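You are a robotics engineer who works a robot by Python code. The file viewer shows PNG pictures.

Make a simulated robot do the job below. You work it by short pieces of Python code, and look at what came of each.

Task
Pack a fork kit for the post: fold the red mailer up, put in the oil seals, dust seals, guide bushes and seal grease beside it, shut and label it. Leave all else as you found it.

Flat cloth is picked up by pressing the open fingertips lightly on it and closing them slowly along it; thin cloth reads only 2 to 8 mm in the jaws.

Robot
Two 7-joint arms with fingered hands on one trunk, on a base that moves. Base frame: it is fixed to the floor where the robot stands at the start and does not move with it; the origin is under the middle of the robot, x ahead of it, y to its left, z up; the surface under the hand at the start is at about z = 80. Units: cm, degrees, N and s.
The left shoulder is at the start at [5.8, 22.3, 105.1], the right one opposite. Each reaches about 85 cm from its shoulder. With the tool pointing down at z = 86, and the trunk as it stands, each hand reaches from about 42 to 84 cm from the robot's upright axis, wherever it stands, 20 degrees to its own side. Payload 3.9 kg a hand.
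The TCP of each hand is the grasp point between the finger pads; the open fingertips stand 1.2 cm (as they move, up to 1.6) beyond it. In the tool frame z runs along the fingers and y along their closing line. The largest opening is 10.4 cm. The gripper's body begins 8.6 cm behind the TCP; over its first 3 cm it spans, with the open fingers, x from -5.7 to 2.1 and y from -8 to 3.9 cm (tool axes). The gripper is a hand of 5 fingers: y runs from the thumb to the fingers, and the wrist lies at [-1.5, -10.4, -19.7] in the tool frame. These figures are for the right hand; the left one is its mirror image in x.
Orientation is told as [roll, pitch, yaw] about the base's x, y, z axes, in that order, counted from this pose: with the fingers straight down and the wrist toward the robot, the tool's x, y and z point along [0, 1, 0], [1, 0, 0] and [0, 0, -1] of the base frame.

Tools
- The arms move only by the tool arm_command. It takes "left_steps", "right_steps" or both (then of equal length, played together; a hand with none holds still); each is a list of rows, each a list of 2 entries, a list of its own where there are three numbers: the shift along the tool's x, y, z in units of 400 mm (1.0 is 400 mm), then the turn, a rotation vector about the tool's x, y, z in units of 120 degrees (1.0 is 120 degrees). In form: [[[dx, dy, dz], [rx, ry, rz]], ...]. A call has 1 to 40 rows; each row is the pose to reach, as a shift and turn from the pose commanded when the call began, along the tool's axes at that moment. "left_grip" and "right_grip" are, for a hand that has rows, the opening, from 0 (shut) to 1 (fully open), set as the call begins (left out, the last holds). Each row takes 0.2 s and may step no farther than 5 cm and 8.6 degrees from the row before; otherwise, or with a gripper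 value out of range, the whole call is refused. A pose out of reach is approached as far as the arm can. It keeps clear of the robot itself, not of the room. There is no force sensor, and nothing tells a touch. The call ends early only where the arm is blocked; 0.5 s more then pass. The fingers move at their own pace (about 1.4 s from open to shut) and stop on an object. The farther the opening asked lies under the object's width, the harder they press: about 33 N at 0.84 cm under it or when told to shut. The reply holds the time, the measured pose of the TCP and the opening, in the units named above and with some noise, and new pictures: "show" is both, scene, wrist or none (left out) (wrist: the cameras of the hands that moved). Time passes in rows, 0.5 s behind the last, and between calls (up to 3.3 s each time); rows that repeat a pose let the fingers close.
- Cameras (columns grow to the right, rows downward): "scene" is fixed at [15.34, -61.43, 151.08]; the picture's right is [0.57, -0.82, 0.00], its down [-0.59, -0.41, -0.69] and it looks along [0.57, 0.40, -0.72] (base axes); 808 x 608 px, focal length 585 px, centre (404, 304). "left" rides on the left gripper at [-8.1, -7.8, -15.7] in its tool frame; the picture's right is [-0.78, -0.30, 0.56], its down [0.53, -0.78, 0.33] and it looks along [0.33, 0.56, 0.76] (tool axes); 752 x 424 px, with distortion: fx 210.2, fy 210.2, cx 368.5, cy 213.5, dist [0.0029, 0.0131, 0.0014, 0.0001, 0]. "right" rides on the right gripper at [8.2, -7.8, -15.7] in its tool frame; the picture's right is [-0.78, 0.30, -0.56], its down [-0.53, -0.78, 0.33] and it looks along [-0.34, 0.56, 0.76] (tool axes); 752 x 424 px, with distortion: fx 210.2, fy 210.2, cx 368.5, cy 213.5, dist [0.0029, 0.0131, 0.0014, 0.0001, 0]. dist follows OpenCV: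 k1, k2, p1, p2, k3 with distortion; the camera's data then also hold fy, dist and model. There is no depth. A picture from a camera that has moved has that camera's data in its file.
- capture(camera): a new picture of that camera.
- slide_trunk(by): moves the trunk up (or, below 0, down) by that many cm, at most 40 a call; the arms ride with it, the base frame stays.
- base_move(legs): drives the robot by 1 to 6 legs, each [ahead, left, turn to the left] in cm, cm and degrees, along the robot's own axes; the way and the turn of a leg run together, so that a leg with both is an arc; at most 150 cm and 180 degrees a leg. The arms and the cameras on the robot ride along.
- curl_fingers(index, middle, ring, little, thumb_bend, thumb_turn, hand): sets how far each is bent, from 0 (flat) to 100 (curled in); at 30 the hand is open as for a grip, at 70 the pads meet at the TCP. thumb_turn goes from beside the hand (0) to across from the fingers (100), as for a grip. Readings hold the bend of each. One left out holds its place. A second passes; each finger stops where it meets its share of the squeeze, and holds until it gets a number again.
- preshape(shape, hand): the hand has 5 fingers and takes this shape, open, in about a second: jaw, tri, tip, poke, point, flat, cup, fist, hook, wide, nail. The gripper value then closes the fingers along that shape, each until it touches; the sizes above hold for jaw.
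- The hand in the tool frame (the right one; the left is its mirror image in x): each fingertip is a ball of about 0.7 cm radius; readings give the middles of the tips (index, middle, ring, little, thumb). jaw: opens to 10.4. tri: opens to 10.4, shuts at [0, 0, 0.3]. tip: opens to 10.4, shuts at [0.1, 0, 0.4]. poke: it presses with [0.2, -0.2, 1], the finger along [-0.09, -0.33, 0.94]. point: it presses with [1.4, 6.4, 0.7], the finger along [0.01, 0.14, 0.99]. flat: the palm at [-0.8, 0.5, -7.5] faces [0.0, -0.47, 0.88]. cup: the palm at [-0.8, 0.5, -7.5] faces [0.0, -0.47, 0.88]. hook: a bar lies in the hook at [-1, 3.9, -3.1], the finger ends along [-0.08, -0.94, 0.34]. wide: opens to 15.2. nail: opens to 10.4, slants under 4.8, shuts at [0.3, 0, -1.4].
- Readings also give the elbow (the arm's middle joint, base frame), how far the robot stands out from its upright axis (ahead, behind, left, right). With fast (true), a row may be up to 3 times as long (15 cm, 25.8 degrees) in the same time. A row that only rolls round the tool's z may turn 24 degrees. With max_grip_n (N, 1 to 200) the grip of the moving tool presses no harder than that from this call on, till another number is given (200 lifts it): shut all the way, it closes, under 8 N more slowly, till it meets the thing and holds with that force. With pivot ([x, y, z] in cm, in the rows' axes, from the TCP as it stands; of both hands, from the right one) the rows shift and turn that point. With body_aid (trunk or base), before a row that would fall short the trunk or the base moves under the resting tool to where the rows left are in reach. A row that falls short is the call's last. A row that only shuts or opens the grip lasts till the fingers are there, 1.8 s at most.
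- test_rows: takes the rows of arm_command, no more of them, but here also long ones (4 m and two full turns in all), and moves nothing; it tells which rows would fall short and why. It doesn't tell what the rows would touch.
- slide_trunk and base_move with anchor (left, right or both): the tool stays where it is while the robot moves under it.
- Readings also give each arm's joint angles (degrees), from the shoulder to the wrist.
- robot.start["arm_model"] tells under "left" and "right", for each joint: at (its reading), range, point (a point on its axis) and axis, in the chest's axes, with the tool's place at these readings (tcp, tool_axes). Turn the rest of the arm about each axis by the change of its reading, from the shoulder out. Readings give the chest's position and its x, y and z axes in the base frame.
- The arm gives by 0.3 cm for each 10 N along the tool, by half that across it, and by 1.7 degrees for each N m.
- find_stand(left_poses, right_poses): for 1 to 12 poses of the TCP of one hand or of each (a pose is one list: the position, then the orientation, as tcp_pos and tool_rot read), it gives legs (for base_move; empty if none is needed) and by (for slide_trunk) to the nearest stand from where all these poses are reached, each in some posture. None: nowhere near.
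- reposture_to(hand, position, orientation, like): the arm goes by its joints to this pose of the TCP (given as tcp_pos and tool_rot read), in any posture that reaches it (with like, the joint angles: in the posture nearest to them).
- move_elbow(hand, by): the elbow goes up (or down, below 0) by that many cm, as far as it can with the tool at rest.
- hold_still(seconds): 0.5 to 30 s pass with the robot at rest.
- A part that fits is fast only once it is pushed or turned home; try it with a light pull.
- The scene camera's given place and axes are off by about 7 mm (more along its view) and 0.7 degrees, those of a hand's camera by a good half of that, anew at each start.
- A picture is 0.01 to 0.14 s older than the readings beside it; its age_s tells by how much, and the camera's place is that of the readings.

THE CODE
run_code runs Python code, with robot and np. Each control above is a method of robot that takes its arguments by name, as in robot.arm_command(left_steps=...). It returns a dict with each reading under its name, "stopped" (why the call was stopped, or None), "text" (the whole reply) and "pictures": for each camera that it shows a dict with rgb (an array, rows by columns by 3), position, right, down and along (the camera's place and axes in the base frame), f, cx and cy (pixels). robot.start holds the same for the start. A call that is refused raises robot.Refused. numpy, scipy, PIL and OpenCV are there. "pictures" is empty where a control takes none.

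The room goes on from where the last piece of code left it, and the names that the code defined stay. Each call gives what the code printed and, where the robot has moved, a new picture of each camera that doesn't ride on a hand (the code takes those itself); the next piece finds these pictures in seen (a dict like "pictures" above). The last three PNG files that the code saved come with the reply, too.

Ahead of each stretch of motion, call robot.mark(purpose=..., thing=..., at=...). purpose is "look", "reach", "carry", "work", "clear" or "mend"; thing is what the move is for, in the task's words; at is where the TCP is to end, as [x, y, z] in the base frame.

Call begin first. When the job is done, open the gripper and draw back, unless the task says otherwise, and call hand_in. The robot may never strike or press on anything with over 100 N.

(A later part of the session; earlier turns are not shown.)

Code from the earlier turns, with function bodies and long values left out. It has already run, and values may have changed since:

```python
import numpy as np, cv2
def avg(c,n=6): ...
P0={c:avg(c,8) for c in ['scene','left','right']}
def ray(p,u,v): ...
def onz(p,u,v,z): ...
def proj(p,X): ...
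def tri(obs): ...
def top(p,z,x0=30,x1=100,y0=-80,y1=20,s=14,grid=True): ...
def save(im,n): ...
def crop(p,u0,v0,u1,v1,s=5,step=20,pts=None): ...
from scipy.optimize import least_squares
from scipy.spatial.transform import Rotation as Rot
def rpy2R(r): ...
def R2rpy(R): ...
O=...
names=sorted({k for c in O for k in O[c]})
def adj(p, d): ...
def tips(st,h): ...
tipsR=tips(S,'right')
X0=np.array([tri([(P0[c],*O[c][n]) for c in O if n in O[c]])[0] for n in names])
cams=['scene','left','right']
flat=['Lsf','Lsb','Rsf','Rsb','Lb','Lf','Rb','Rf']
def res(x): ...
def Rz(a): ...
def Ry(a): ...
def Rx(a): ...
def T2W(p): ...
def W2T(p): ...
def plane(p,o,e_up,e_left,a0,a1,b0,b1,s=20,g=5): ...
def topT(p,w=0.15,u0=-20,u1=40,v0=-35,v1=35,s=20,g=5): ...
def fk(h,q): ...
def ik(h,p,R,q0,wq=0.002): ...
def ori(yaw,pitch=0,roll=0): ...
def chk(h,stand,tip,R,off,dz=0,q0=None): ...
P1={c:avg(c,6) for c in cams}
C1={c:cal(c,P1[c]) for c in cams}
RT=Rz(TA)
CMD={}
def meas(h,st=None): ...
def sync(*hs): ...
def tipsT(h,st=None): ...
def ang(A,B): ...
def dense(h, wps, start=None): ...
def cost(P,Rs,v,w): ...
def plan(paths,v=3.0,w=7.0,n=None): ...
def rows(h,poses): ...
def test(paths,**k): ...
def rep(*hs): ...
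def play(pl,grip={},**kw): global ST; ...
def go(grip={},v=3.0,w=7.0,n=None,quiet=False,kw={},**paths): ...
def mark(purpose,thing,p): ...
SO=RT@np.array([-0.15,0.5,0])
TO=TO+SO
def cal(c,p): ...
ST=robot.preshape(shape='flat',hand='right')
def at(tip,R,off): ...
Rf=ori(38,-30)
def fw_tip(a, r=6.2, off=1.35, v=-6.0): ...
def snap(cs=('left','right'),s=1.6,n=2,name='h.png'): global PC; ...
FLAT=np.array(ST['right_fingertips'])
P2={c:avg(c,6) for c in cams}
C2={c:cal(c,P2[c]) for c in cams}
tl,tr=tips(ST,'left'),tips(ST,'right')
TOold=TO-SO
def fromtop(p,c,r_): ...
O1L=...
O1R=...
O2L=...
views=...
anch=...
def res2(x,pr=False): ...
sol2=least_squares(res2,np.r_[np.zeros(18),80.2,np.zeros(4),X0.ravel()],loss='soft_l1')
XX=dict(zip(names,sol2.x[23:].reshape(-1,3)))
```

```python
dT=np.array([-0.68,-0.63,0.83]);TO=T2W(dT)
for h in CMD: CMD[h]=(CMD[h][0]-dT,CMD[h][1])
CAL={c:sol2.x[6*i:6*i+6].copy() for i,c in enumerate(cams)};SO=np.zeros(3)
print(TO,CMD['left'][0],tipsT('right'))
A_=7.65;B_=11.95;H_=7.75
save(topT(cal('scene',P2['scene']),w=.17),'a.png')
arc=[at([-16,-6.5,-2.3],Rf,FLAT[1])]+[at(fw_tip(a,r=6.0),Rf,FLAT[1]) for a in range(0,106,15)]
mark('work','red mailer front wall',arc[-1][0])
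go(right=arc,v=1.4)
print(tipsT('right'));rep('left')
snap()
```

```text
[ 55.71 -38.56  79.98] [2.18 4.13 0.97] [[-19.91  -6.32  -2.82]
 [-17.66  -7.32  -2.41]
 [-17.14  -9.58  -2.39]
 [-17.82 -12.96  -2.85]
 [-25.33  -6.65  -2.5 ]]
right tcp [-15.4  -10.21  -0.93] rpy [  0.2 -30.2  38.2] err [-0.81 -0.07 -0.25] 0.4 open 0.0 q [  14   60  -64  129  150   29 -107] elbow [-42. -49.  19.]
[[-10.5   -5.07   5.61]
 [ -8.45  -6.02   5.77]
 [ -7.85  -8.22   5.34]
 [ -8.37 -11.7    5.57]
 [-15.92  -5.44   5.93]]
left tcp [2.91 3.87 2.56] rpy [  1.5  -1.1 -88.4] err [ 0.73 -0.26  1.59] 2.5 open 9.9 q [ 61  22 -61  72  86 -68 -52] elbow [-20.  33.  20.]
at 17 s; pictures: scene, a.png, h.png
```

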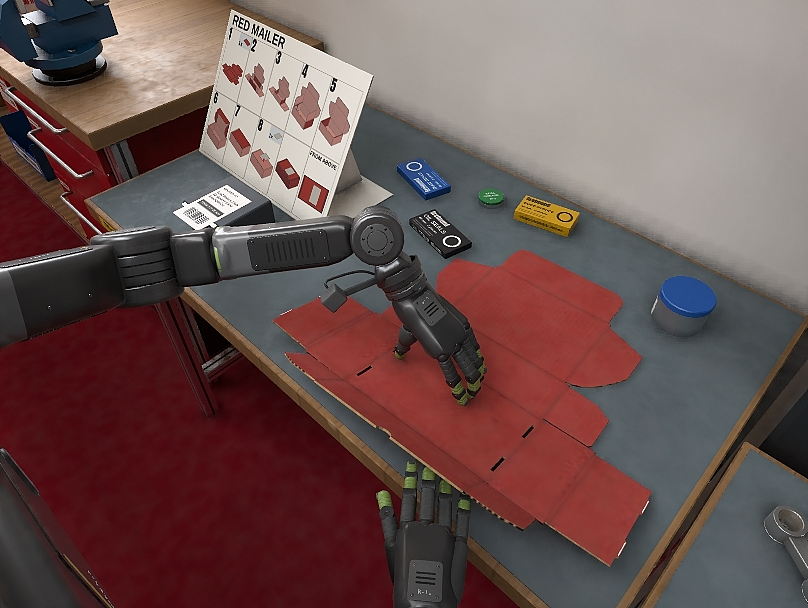

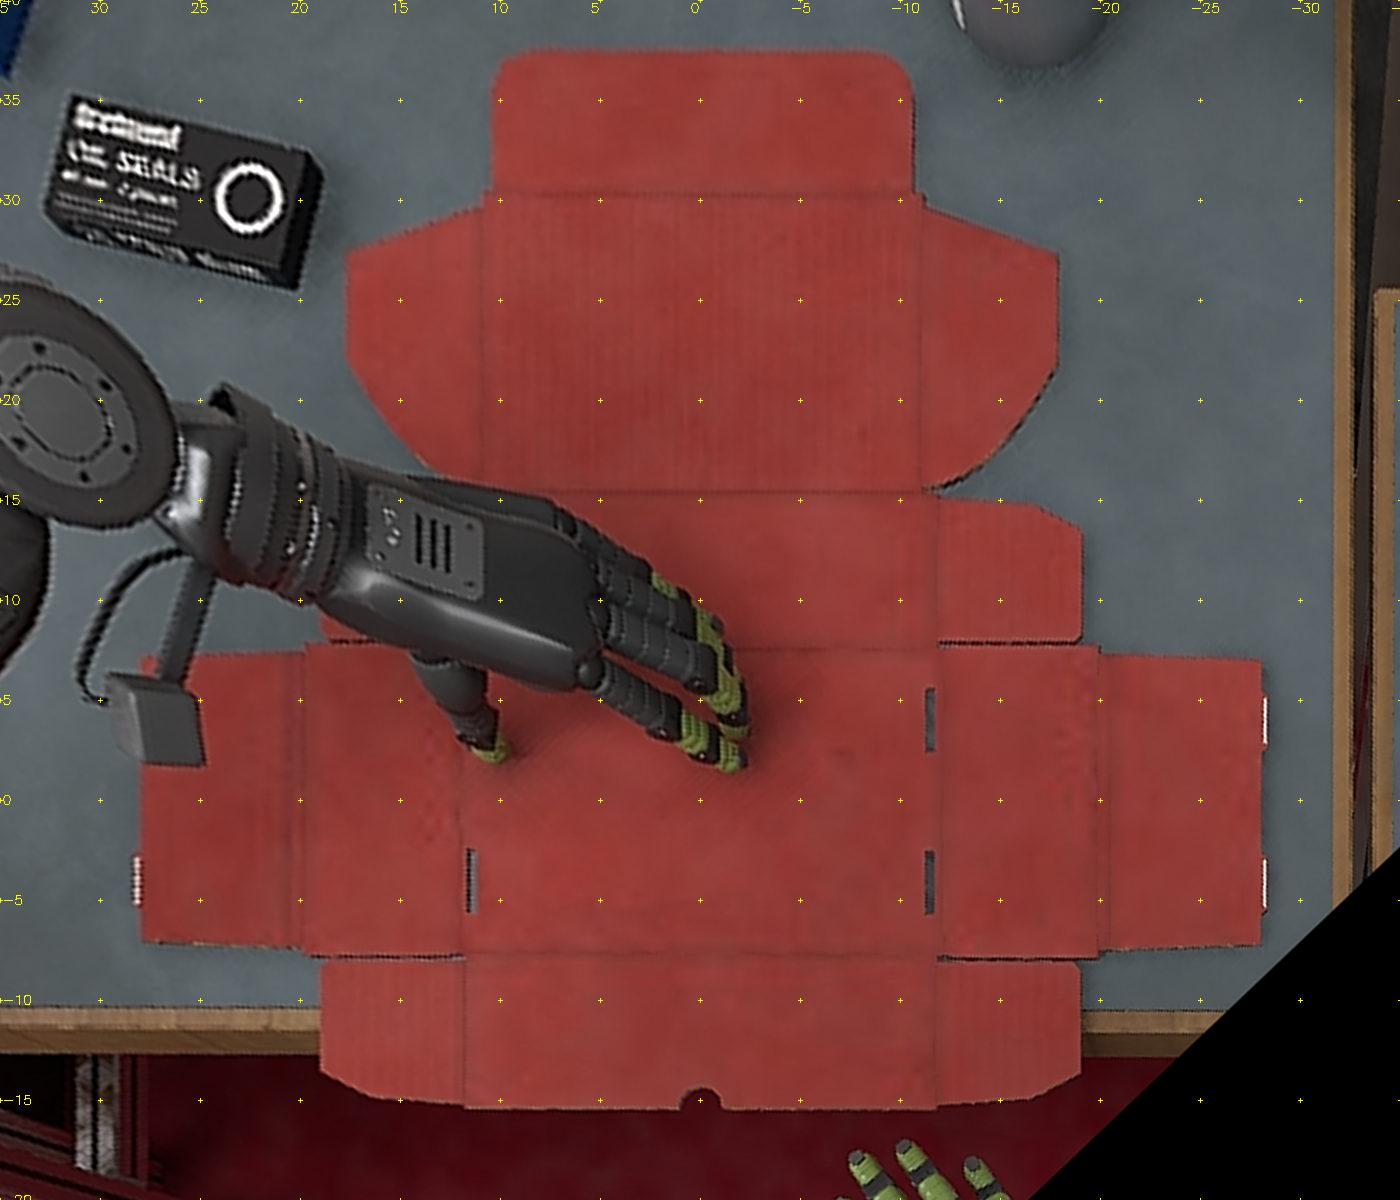

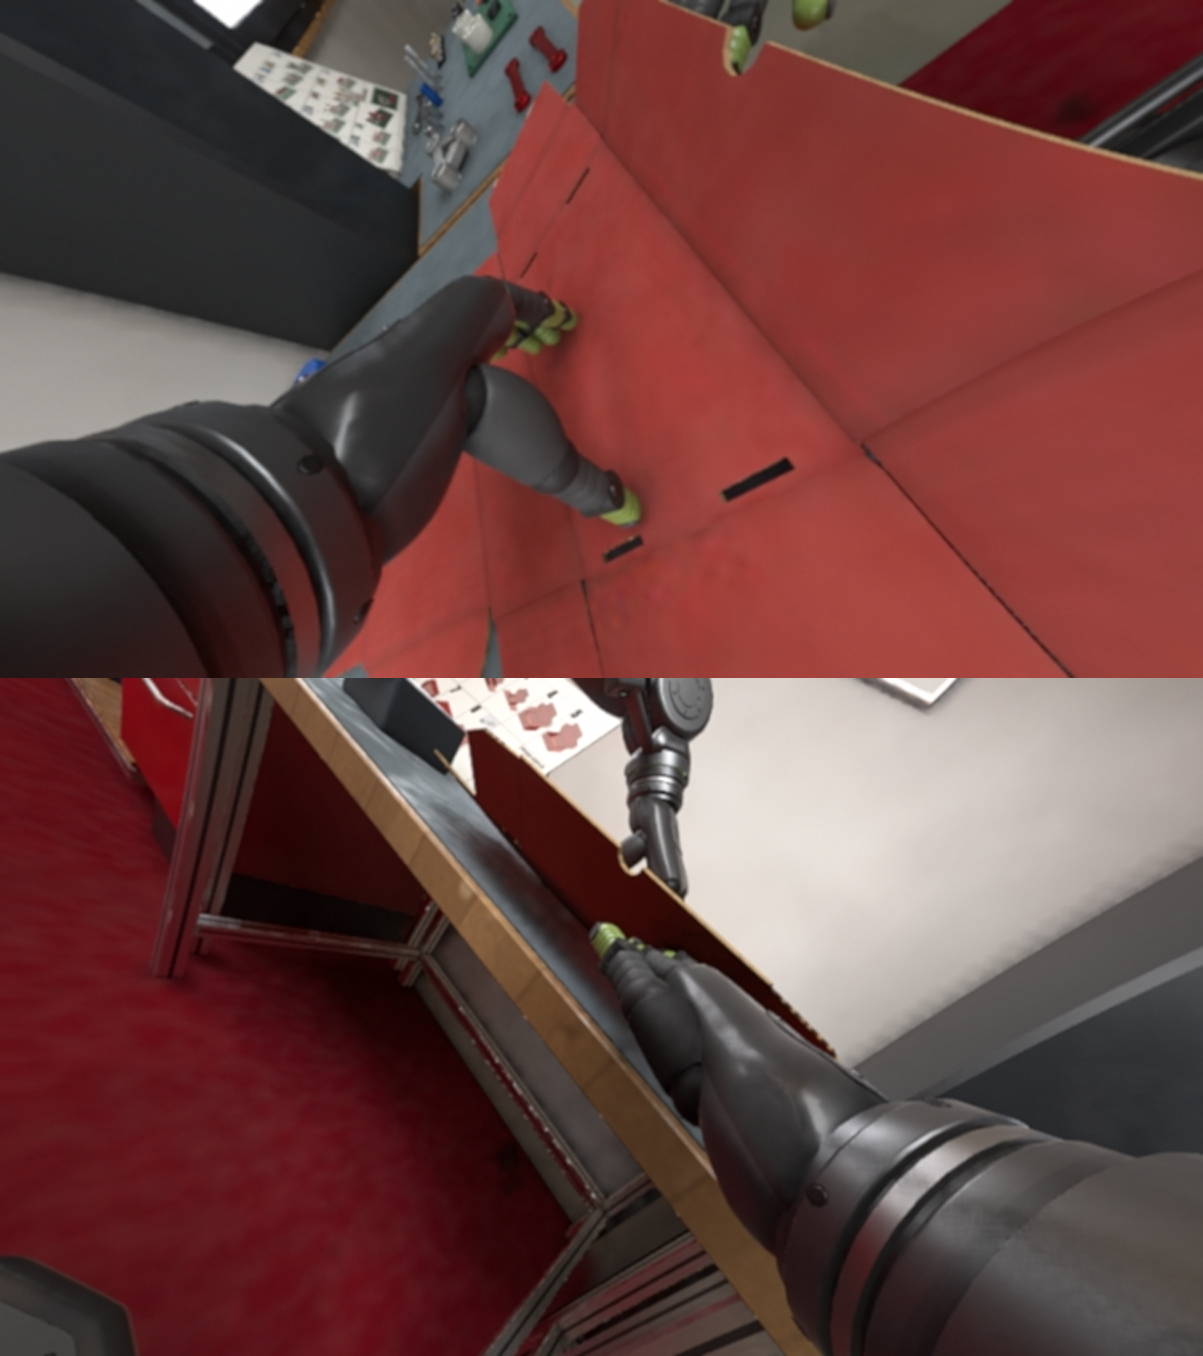

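```python
save(crop(PC['scene'],260,320,560,608,5),'a.png')
save(crop(PC['right'],200,0,560,260,4),'b.png')
save(crop(PC['left'],280,0,752,424,3),'c.png')
print(ST['right_fingertips'],ST['right_bend'],ST['left_fingertips'],tipsT('left'))
```

```text
[[1.01, 9.37, -2.11], [-1.0, 10.34, -1.74], [-3.1, 9.35, -1.82], [-5.51, 7.25, -3.32], [4.09, 5.65, -4.63]] [1.0, 3.0, 3.0, 2.0, 32.0, 0.0] [[-0.37, 5.94, 0.25], [1.37, 5.98, 0.4], [2.83, 5.98, 0.02], [4.3, 5.64, -1.9], [0.1, -6.08, 0.14]] [[ 2.71 -2.08  2.41]
 [ 4.46 -2.07  2.31]
 [ 5.9  -2.02  2.73]
 [ 7.31 -1.61  4.68]
 [ 2.84  9.95  2.31]]
at 17 s; pictures: a.png, b.png, c.png
```

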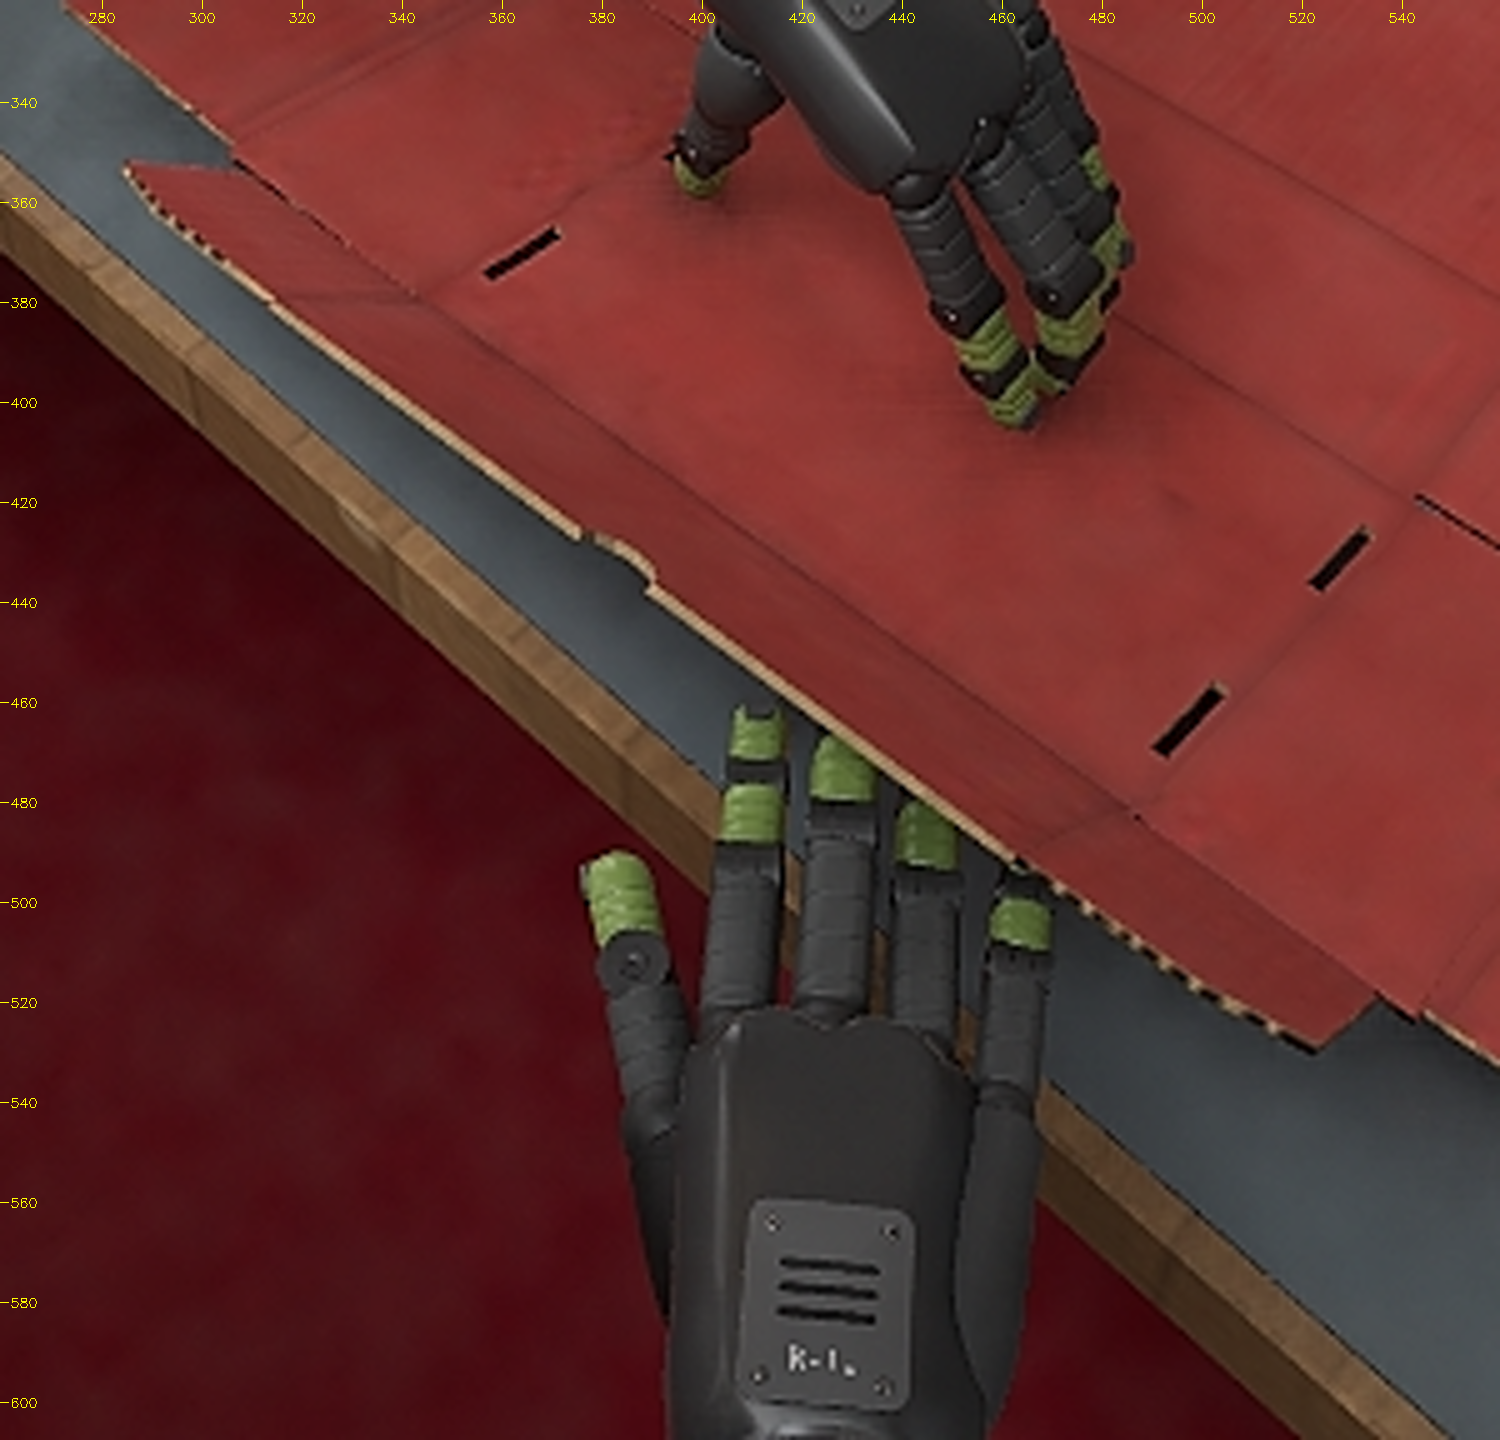

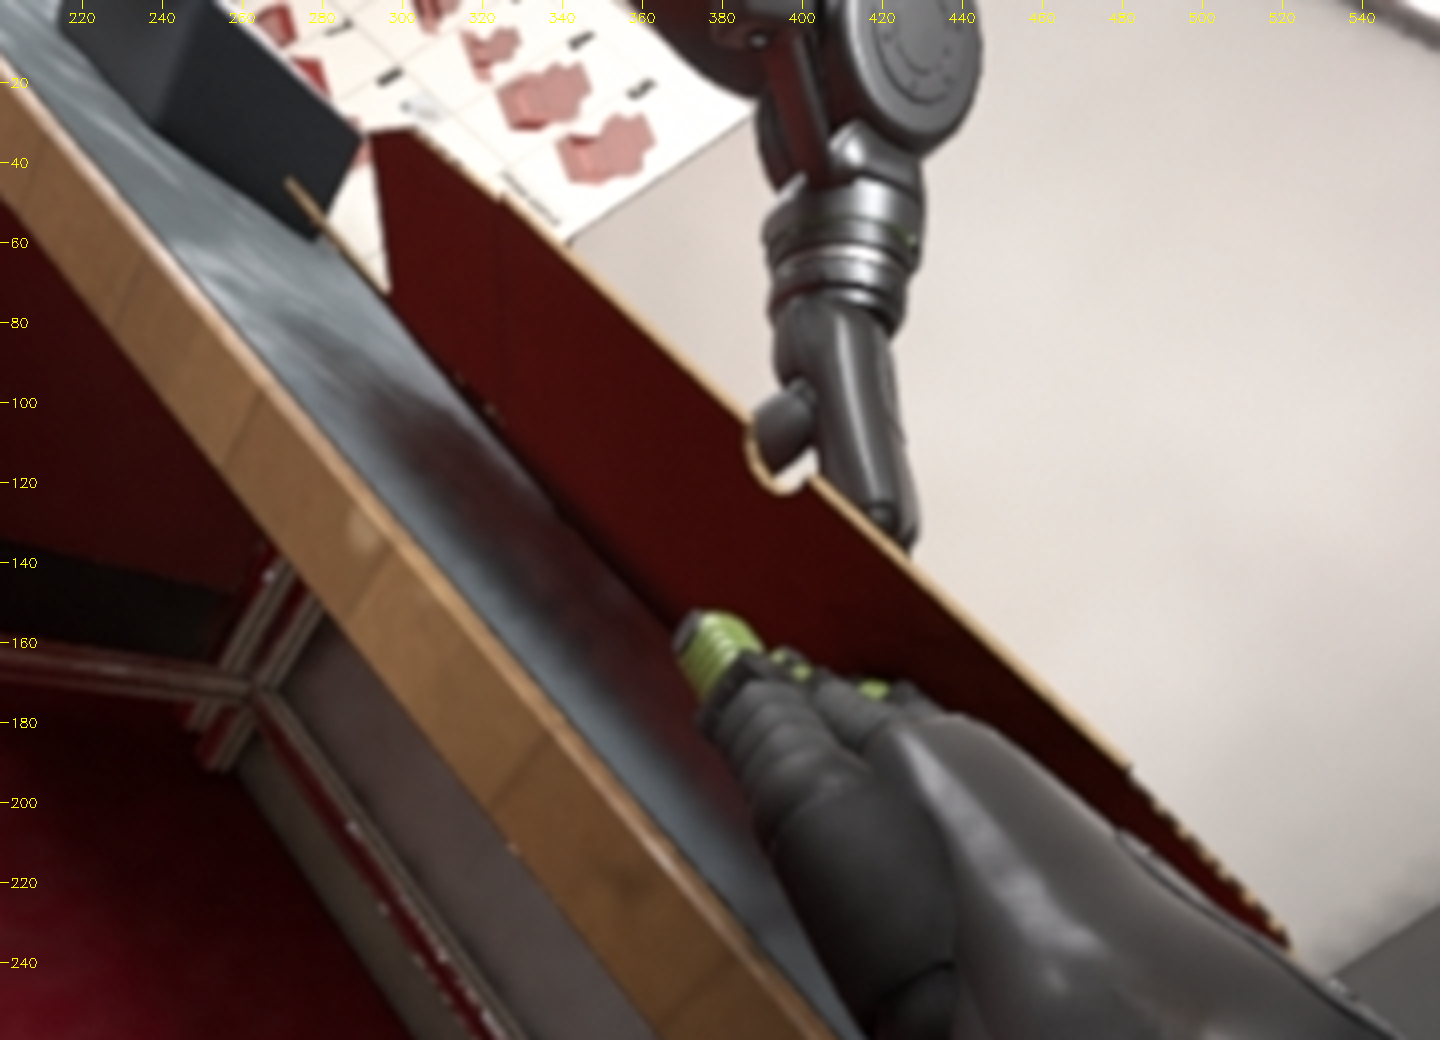

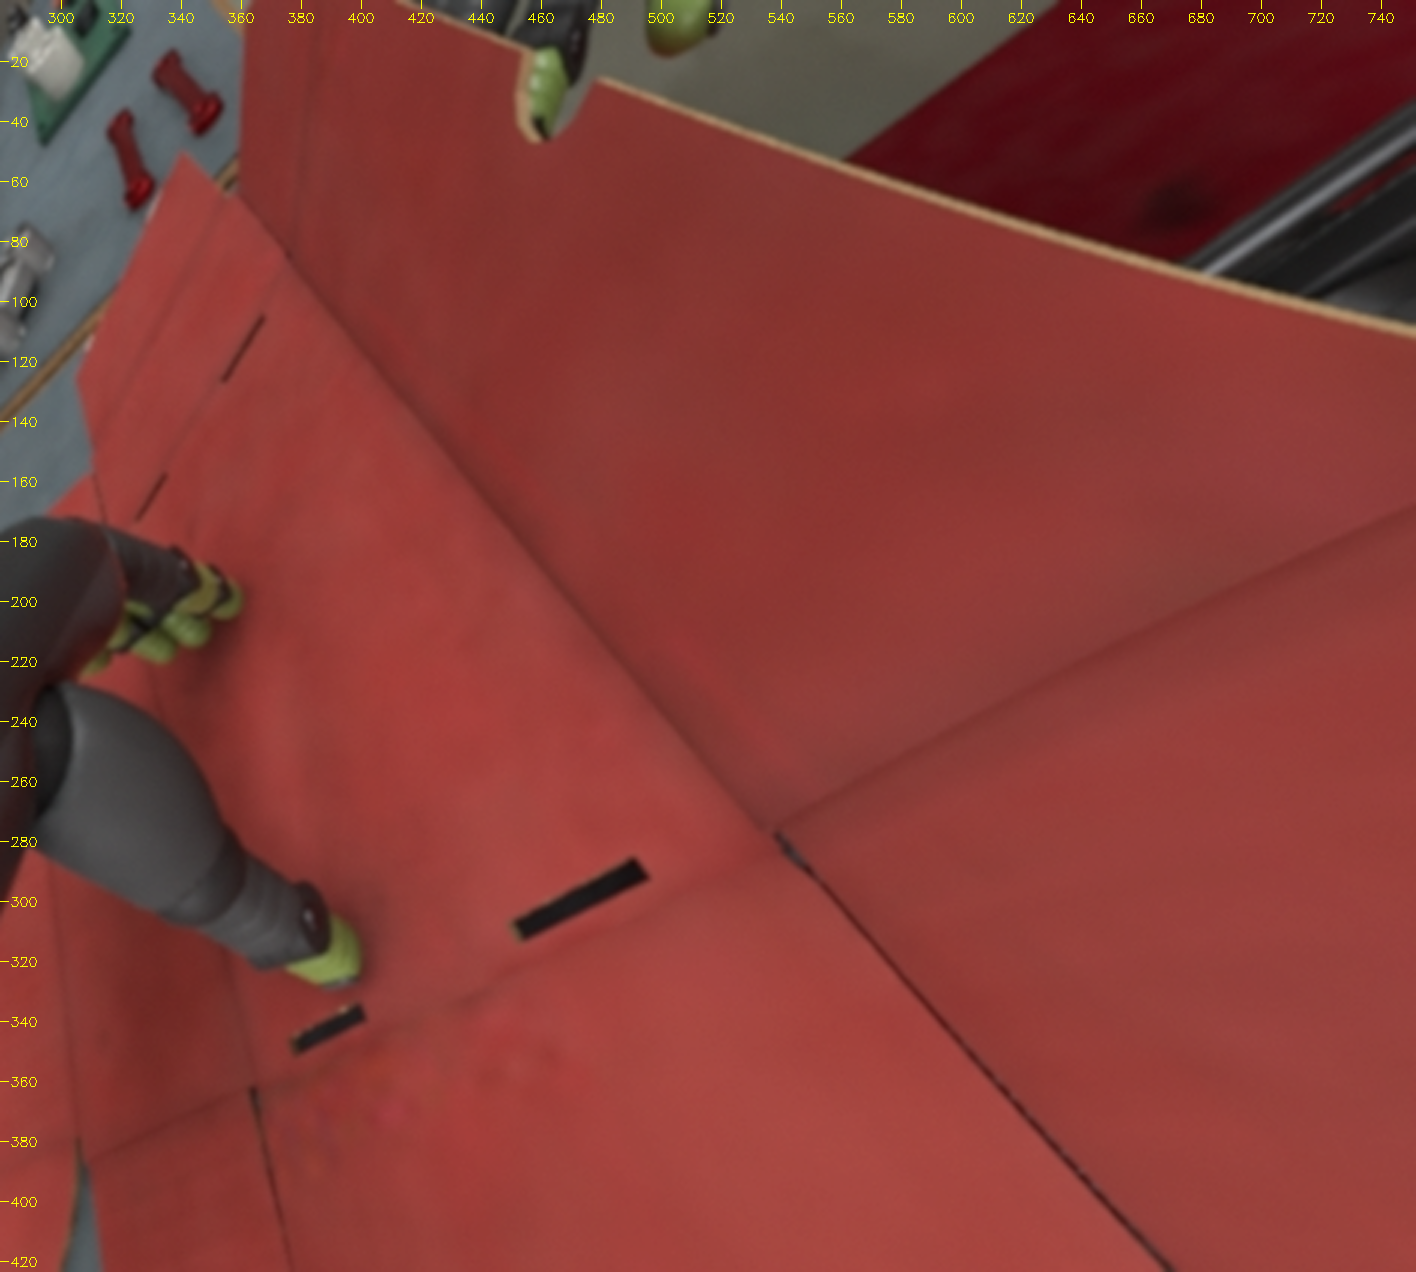

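```python
TH=0.22
# panels: parent, hinge point (flat u,v), axis (folds up for +), outline (flat u,v)
def mir(L): return [(u,-v) for u,v in L]
PAN={'base':(None,None,None,[(-7.65,-11.95),(7.65,-11.95),(7.65,11.95),(-7.65,11.95)]),
'fw':('base',(-7.65,0),(0,1,0),[(-7.65,-11.78),(-15.42,-11.78),(-15.42,-1),(-14.4,0),(-15.42,1),(-15.42,11.78),(-7.65,11.78)]),
'bw':('base',(7.65,0),(0,-1,0),[(7.65,-11.78),(15.45,-11.78),(15.45,11.78),(7.65,11.78)]),
'lid':('bw',(15.45,0),(0,-1,0),[(15.45,-10.95),(30.35,-10.95),(30.35,10.95),(15.45,10.95)]),
'tuck':('lid',(30.35,0),(0,-1,0),[(30.35,-10.55),(36,-10.55),(37.5,-9),(37.5,9),(36,10.55),(30.35,10.55)])}
for s,sg in (('L',1),('R',-1)):
    m=(lambda L:L) if sg>0 else mir
    PAN['fe'+s]=('fw',(0,11.78*sg),(sg,0,0),m([(-8.05,11.78),(-8.05,19),(-13.65,19),(-14.95,16.7),(-15.25,11.78)]))
    PAN['be'+s]=('bw',(0,11.78*sg),(sg,0,0),m([(8.05,11.78),(8.05,19),(13.65,19),(14.95,16.7),(15.25,11.78)]))
    PAN['wi'+s]=('lid',(0,10.95*sg),(sg,0,0),m([(15.6,10.95),(16.3,13.2),(18.5,15.7),(21.7,17.75),(27.25,17.75),(29.6,10.95)]))
    PAN['o'+s]=('base',(0,11.95*sg),(sg,0,0),m([(-7.85,11.95),(-7.85,19.85),(7.8,19.85),(7.8,11.95)]))
    PAN['s'+s]=('o'+s,(0,19.85*sg),(sg,0,0),m([(-7.45,19.85),(-7.45,20.55),(7.4,20.55),(7.4,19.85)]))
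    PAN['i'+s]=('s'+s,(0,20.55*sg),(sg,0,0),m([(-7.45,20.55),(-7.15,28),(-5.5,28),(-5.4,28.4),(-2.7,28.4),(-2.6,28),(2.6,28),(2.7,28.4),(5.4,28.4),(5.5,28),(7.1,28),(7.4,20.55)]))
BX={k:0. for k in PAN if k!='base'};BX.update(u=0.,v=0.,w=0.,yaw=0.,pitch=0.,roll=0.)
def frame(n,b):
    if n=='base': return Rz(b['yaw'])@Ry(b['pitch'])@Rx(b['roll']),np.array([b['u'],b['v'],b['w']+TH])
    par,hp,ax,_=PAN[n];R,t=frame(par,b);h=np.array([hp[0],hp[1],0]);Q=Rot.from_rotvec(np.array(ax)*np.radians(b[n])).as_matrix()
    return R@Q,t+R@(h-Q@h)
def bp(n,u,v,w=0,b=None):
    R,t=frame(n,b or BX);return t+R@np.array([u,v,w],float)
def overlay(p,box,s=3,b=None,step=20,hands=False):
    u0,v0,u1,v1=box;im=crop(p,u0,v0,u1,v1,s,step)
    for n in PAN:
        L=np.array([bp(n,u,v,0,b) for u,v in PAN[n][3]]);L=np.vstack([L,L[:1]])
        D=np.vstack([np.linspace(a,c,12) for a,c in zip(L,L[1:])]);W=T2W(D)
        ok=(W-p['position'])@p['along']>2
        uv=(proj(p,W)-[u0,v0]+.5)*s
        for i in range(len(uv)-1):
            if ok[i] and ok[i+1] and np.abs(uv[i:i+2]).max()<4000: cv2.line(im,tuple(uv[i].astype(int).tolist()),tuple(uv[i+1].astype(int).tolist()),(0,255,255),1,cv2.LINE_AA)
    return im
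def fit(obs,free,b=None,pr=True):
    b=dict(b or BX)
    def f(x):
        bb=dict(b);bb.update(zip(free,x))
        return np.concatenate([proj(PC[c],T2W(bp(n,u,v,0,bb)))-np.array(uv) for c,n,u,v,uv in obs])
    s=least_squares(f,[b[k] for k in free],loss='soft_l1');b.update(zip(free,s.x))
    if pr: print({k:round(float(b[k]),1) for k in free},'res',s.fun.round(1))
    return b
def cp(u0,v0,s): return lambda c,r:(u0+c/s-.5,v0+r/s-.5)
a=cp(260,320,5);b_=cp(200,0,4);c_=cp(280,0,3)
obs=[('scene','base',-4.1,11.45,a(521,254)),('scene','base',-4.1,-11.45,a(1188,720)),('scene','base',4.1,-11.45,a(1339,560)),('scene','base',7.85,-11.9,a(1418,498)),
('scene','fw',-15.42,1,a(582,535)),('scene','fw',-15.42,-1,a(652,588)),('scene','fw',-15.42,11.78,a(275,303)),('scene','feL',-13.65,19,a(128,163)),('scene','feR',-13.65,-19,a(1318,1048)),
('left','base',-4.1,11.45,c_(581,899)),('left','base',4.1,11.45,c_(329,1029)),('left','base',-4.1,-11.45,c_(244,349)),('left','fw',-15.42,1,c_(598,82)),
('right','fw',-15.42,1,b_(752,420)),('right','fw',-15.42,-1,b_(812,477)),('right','fw',-15.42,11.78,b_(503,195))]
BX=fit(obs,['u','v','w','yaw','pitch','roll','fw','feL','feR'],dict(BX,fw=45,pitch=10))
R,t=frame('fw',BX);print('right tips in the wall frame',(tipsT('right')-t)@R)
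print(bp('base',-7.65,0),bp('base',7.65,0))
BX['bw']=BX['pitch']
save(overlay(PC['scene'],(250,230,680,608)),'a.png')
```

```text
{'u': 1.2, 'v': -0.4, 'w': 1.7, 'yaw': 3.6, 'pitch': 14.8, 'roll': -0.3, 'fw': 33.3, 'feL': 1.9, 'feR': -0.3} res [-0.1  1.7 -0.3  0.7  0.1 -0.3 -0.4  0.2  0.3  0.1 -1.1 -1.2 -1.   0.2 -0.3 -0.2 -0.6 -0.3 -0.5 -0.1 -0.3  0.1 -0.1  0.9 -2.7 -1.5  0.   2.1 -1.7
 -0.1 -1.1  0.2]
right tips in the wall frame [[-11.96  -3.94  -2.22]
 [-10.75  -5.02  -0.64]
 [-10.11  -7.25  -0.6 ]
 [-10.77 -10.7   -1.02]
 [-15.82  -3.95  -6.06]]
[-6.23 -0.85  3.87] [ 8.53  0.09 -0.03]
at 17 s; pictures: a.png
```

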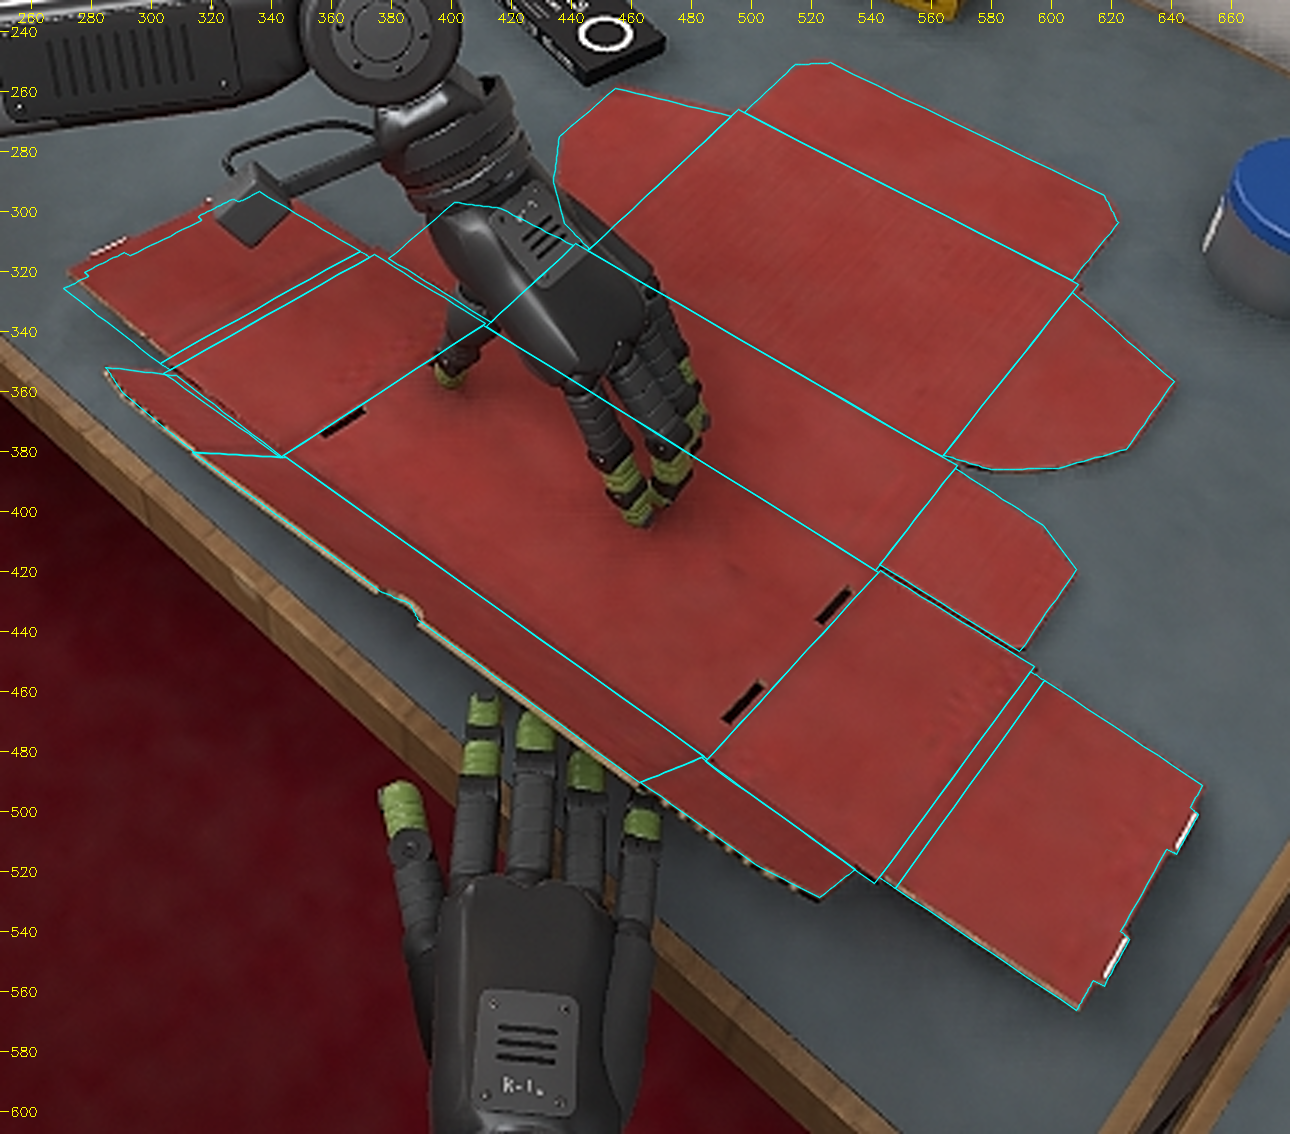

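```python
end=at([-13.9,-5.5,0.2],Rf,FLAT[1])
mark('mend','red mailer front wall',end[0])
go(right=[at([-10.5,-6,5.0],Rf,FLAT[1]),at([-12.8,-5.8,2.6],Rf,FLAT[1]),end],v=1.6)
rep('left');print(tipsT('right'),ST['right_bend'])
snap()
save(overlay(PC['scene'],(250,230,680,608),b=dict(BX,u=1,w=0,pitch=0,roll=0,bw=0,fw=15,feL=0)),'a.png')
```

```text
right tcp [-21.05  -9.74  -6.74] rpy [  0.2 -30.1  37.8] err [ 0.04 -0.09 -0.01] 0.2 open 0.0 q [ -3  55 -58 124 126  26 -96] elbow [-48. -48.  16.]
left tcp [2.41 4.11 1.36] rpy [  0.4  -0.7 -90. ] err [ 0.23 -0.02  0.39] 0.8 open 9.52 q [ 60  22 -62  72  86 -69 -54] elbow [-21.  34.  20.]
[[-16.06  -4.58  -0.13]
 [-13.84  -5.64   0.27]
 [-13.36  -7.9    0.82]
 [-14.1  -11.21  -0.2 ]
 [-21.52  -4.95   0.11]] [1.0, 0.0, 0.0, 2.0, 32.0, 0.0]
at 19 s; pictures: scene, h.png, a.png
```

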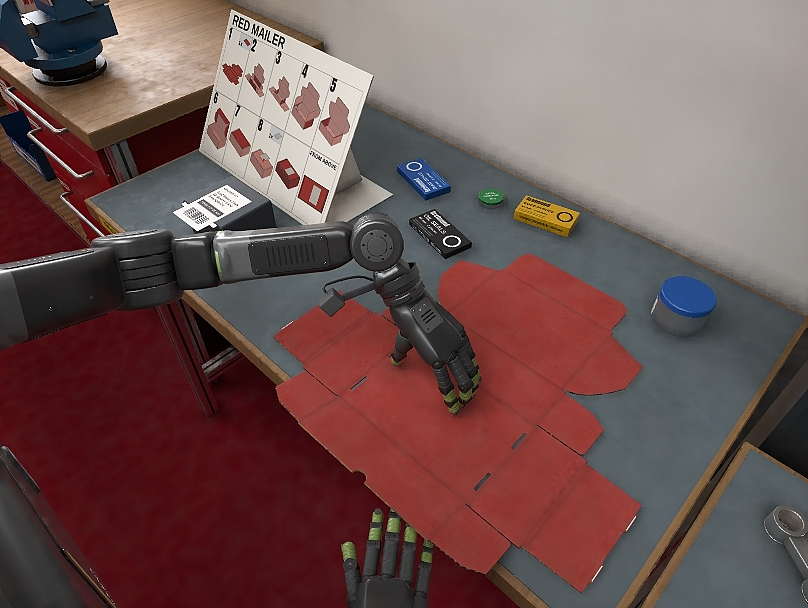

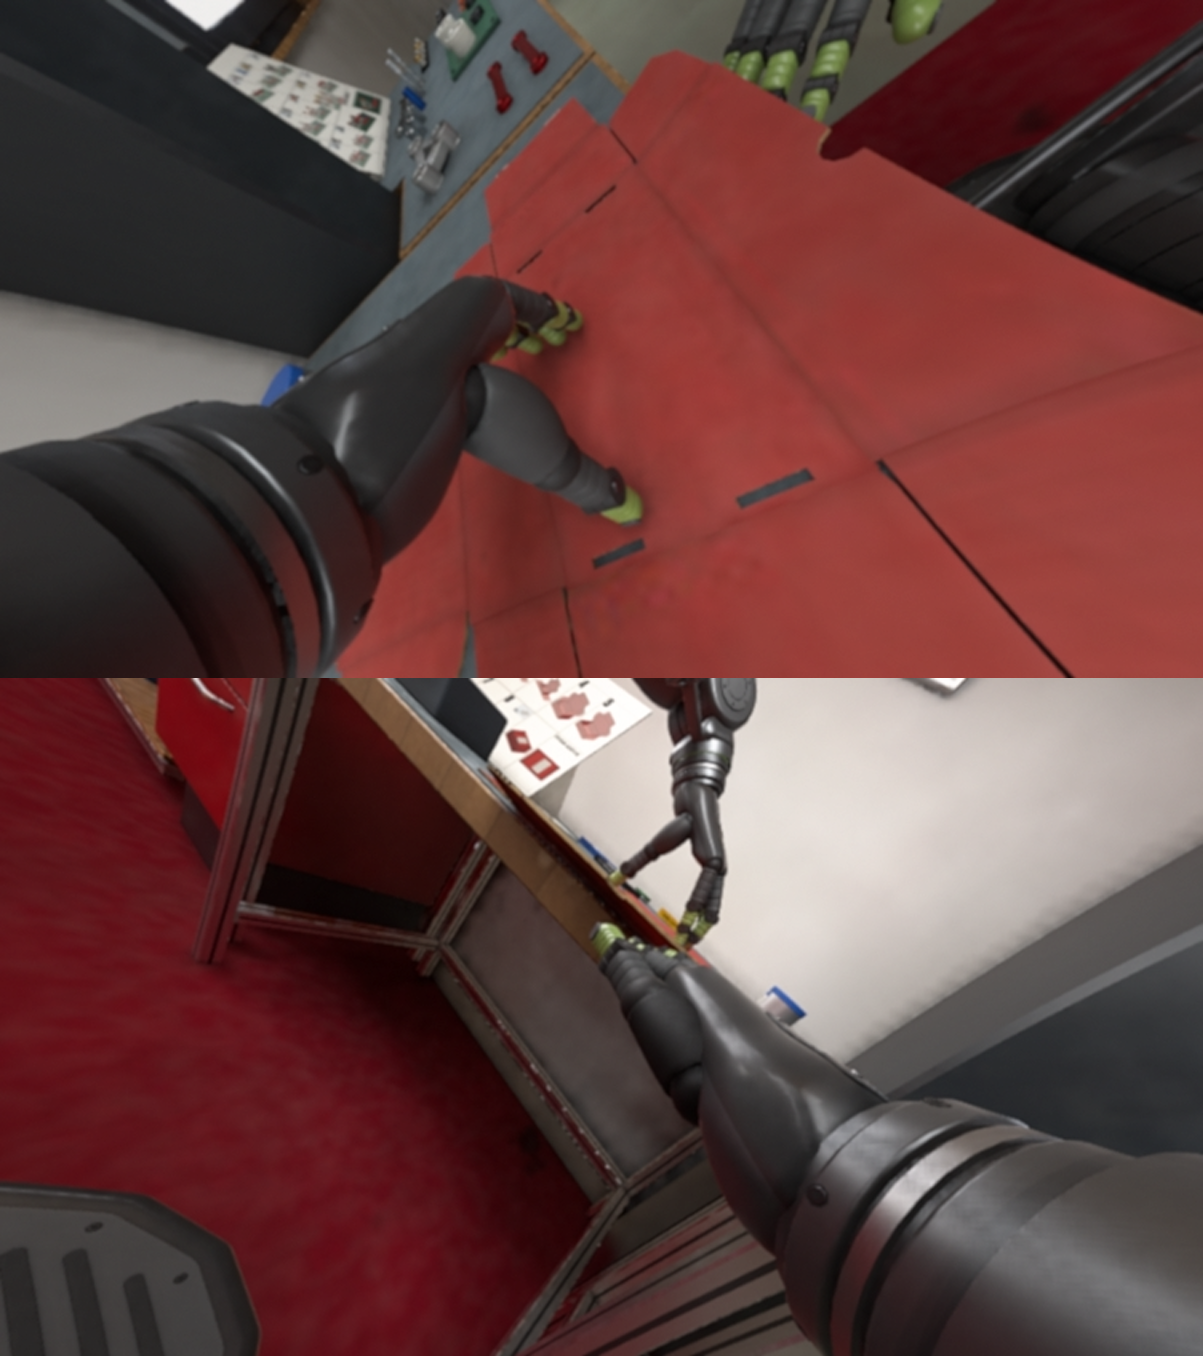

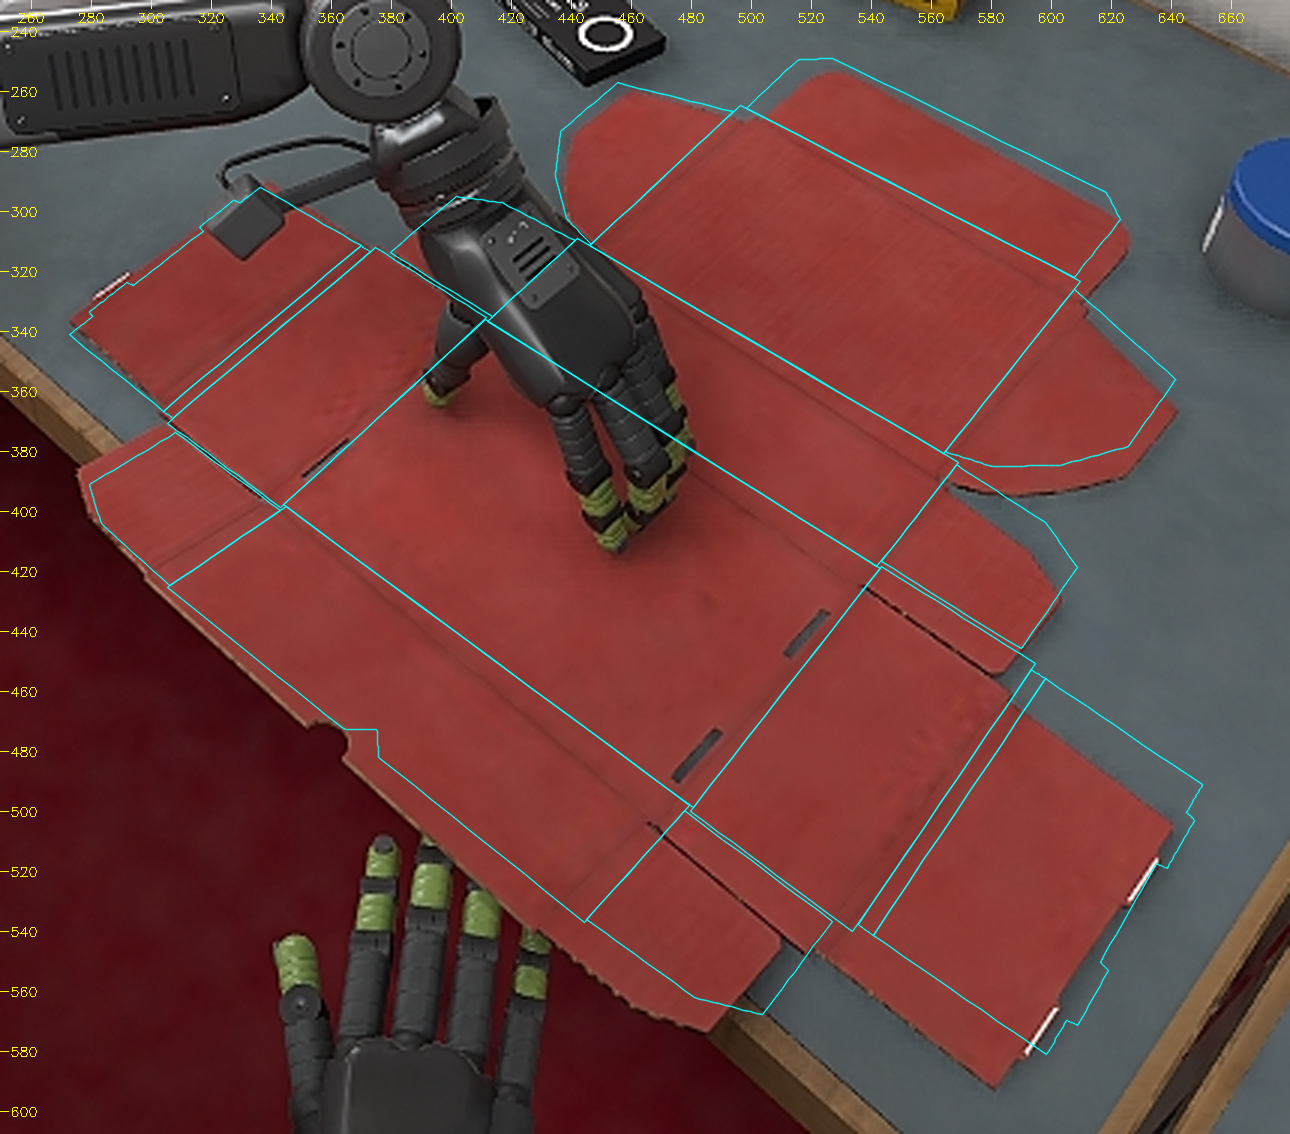

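```python
BX.update(u=0.1,v=0.05,w=0,yaw=0.6,pitch=0,roll=0,bw=0,fw=10,feL=0,feR=0)
mark('work','red mailer (hold the base at the front crease)',[-4.2,1.5,.6])
go(left=[([2.0,4.0,2.3],ori(-90)),([-3.9,1.7,2.3],ori(-90)),([-4.2,1.5,0.55],ori(-90))],right=[at([-14.3,-4.0,0.0],Rf,FLAT[1])],v=1.8)
A_=7.55
arc=[at(fw_tip(a,r=6.8,off=1.5,v=-4),Rf,FLAT[1]) for a in range(20,66,15)]
mark('work','red mailer front wall',arc[-1][0])
go(right=arc,v=1.2);rep('left');print(tipsT('right'),ST['right_bend'])
snap()
save(overlay(PC['scene'],(250,230,680,608),b=dict(BX,fw=65)),'a.png')
```

```text
left tcp [-4.03  1.83  1.35] rpy [  0.6  -1.  -89.8] err [0.17 0.33 0.8 ] 1.2 open 10.22 q [ 56  26 -64  88  81 -65 -41] elbow [-22.  36.  19.]
right tcp [-21.55  -8.13  -6.81] rpy [  0.1 -30.1  37.9] err [-0.06  0.02  0.12] 0.1 open 0.0 q [  -4   52  -59  124  128   27 -100] elbow [-48. -47.  15.]
right tcp [-19.2   -8.13  -1.42] rpy [  0.3 -29.8  37.8] err [-0.23  0.02 -0.12] 0.3 open 0.0 q [   7   57  -63  132  145   34 -109] elbow [-44. -48.  17.]
left tcp [-3.93  1.62  1.27] rpy [  0.5  -1.3 -89.7] err [0.27 0.12 0.72] 1.4 open 9.86 q [ 56  26 -64  89  81 -65 -41] elbow [-22.  36.  19.]
[[-14.19  -2.95   5.15]
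 [-11.99  -3.92   5.73]
 [-11.61  -6.28   5.21]
 [-12.11  -9.47   4.81]
 [-19.65  -3.33   5.42]] [0.0, 0.0, 2.0, 5.0, 32.0, 0.0]
at 23 s; pictures: scene, h.png, a.png
```

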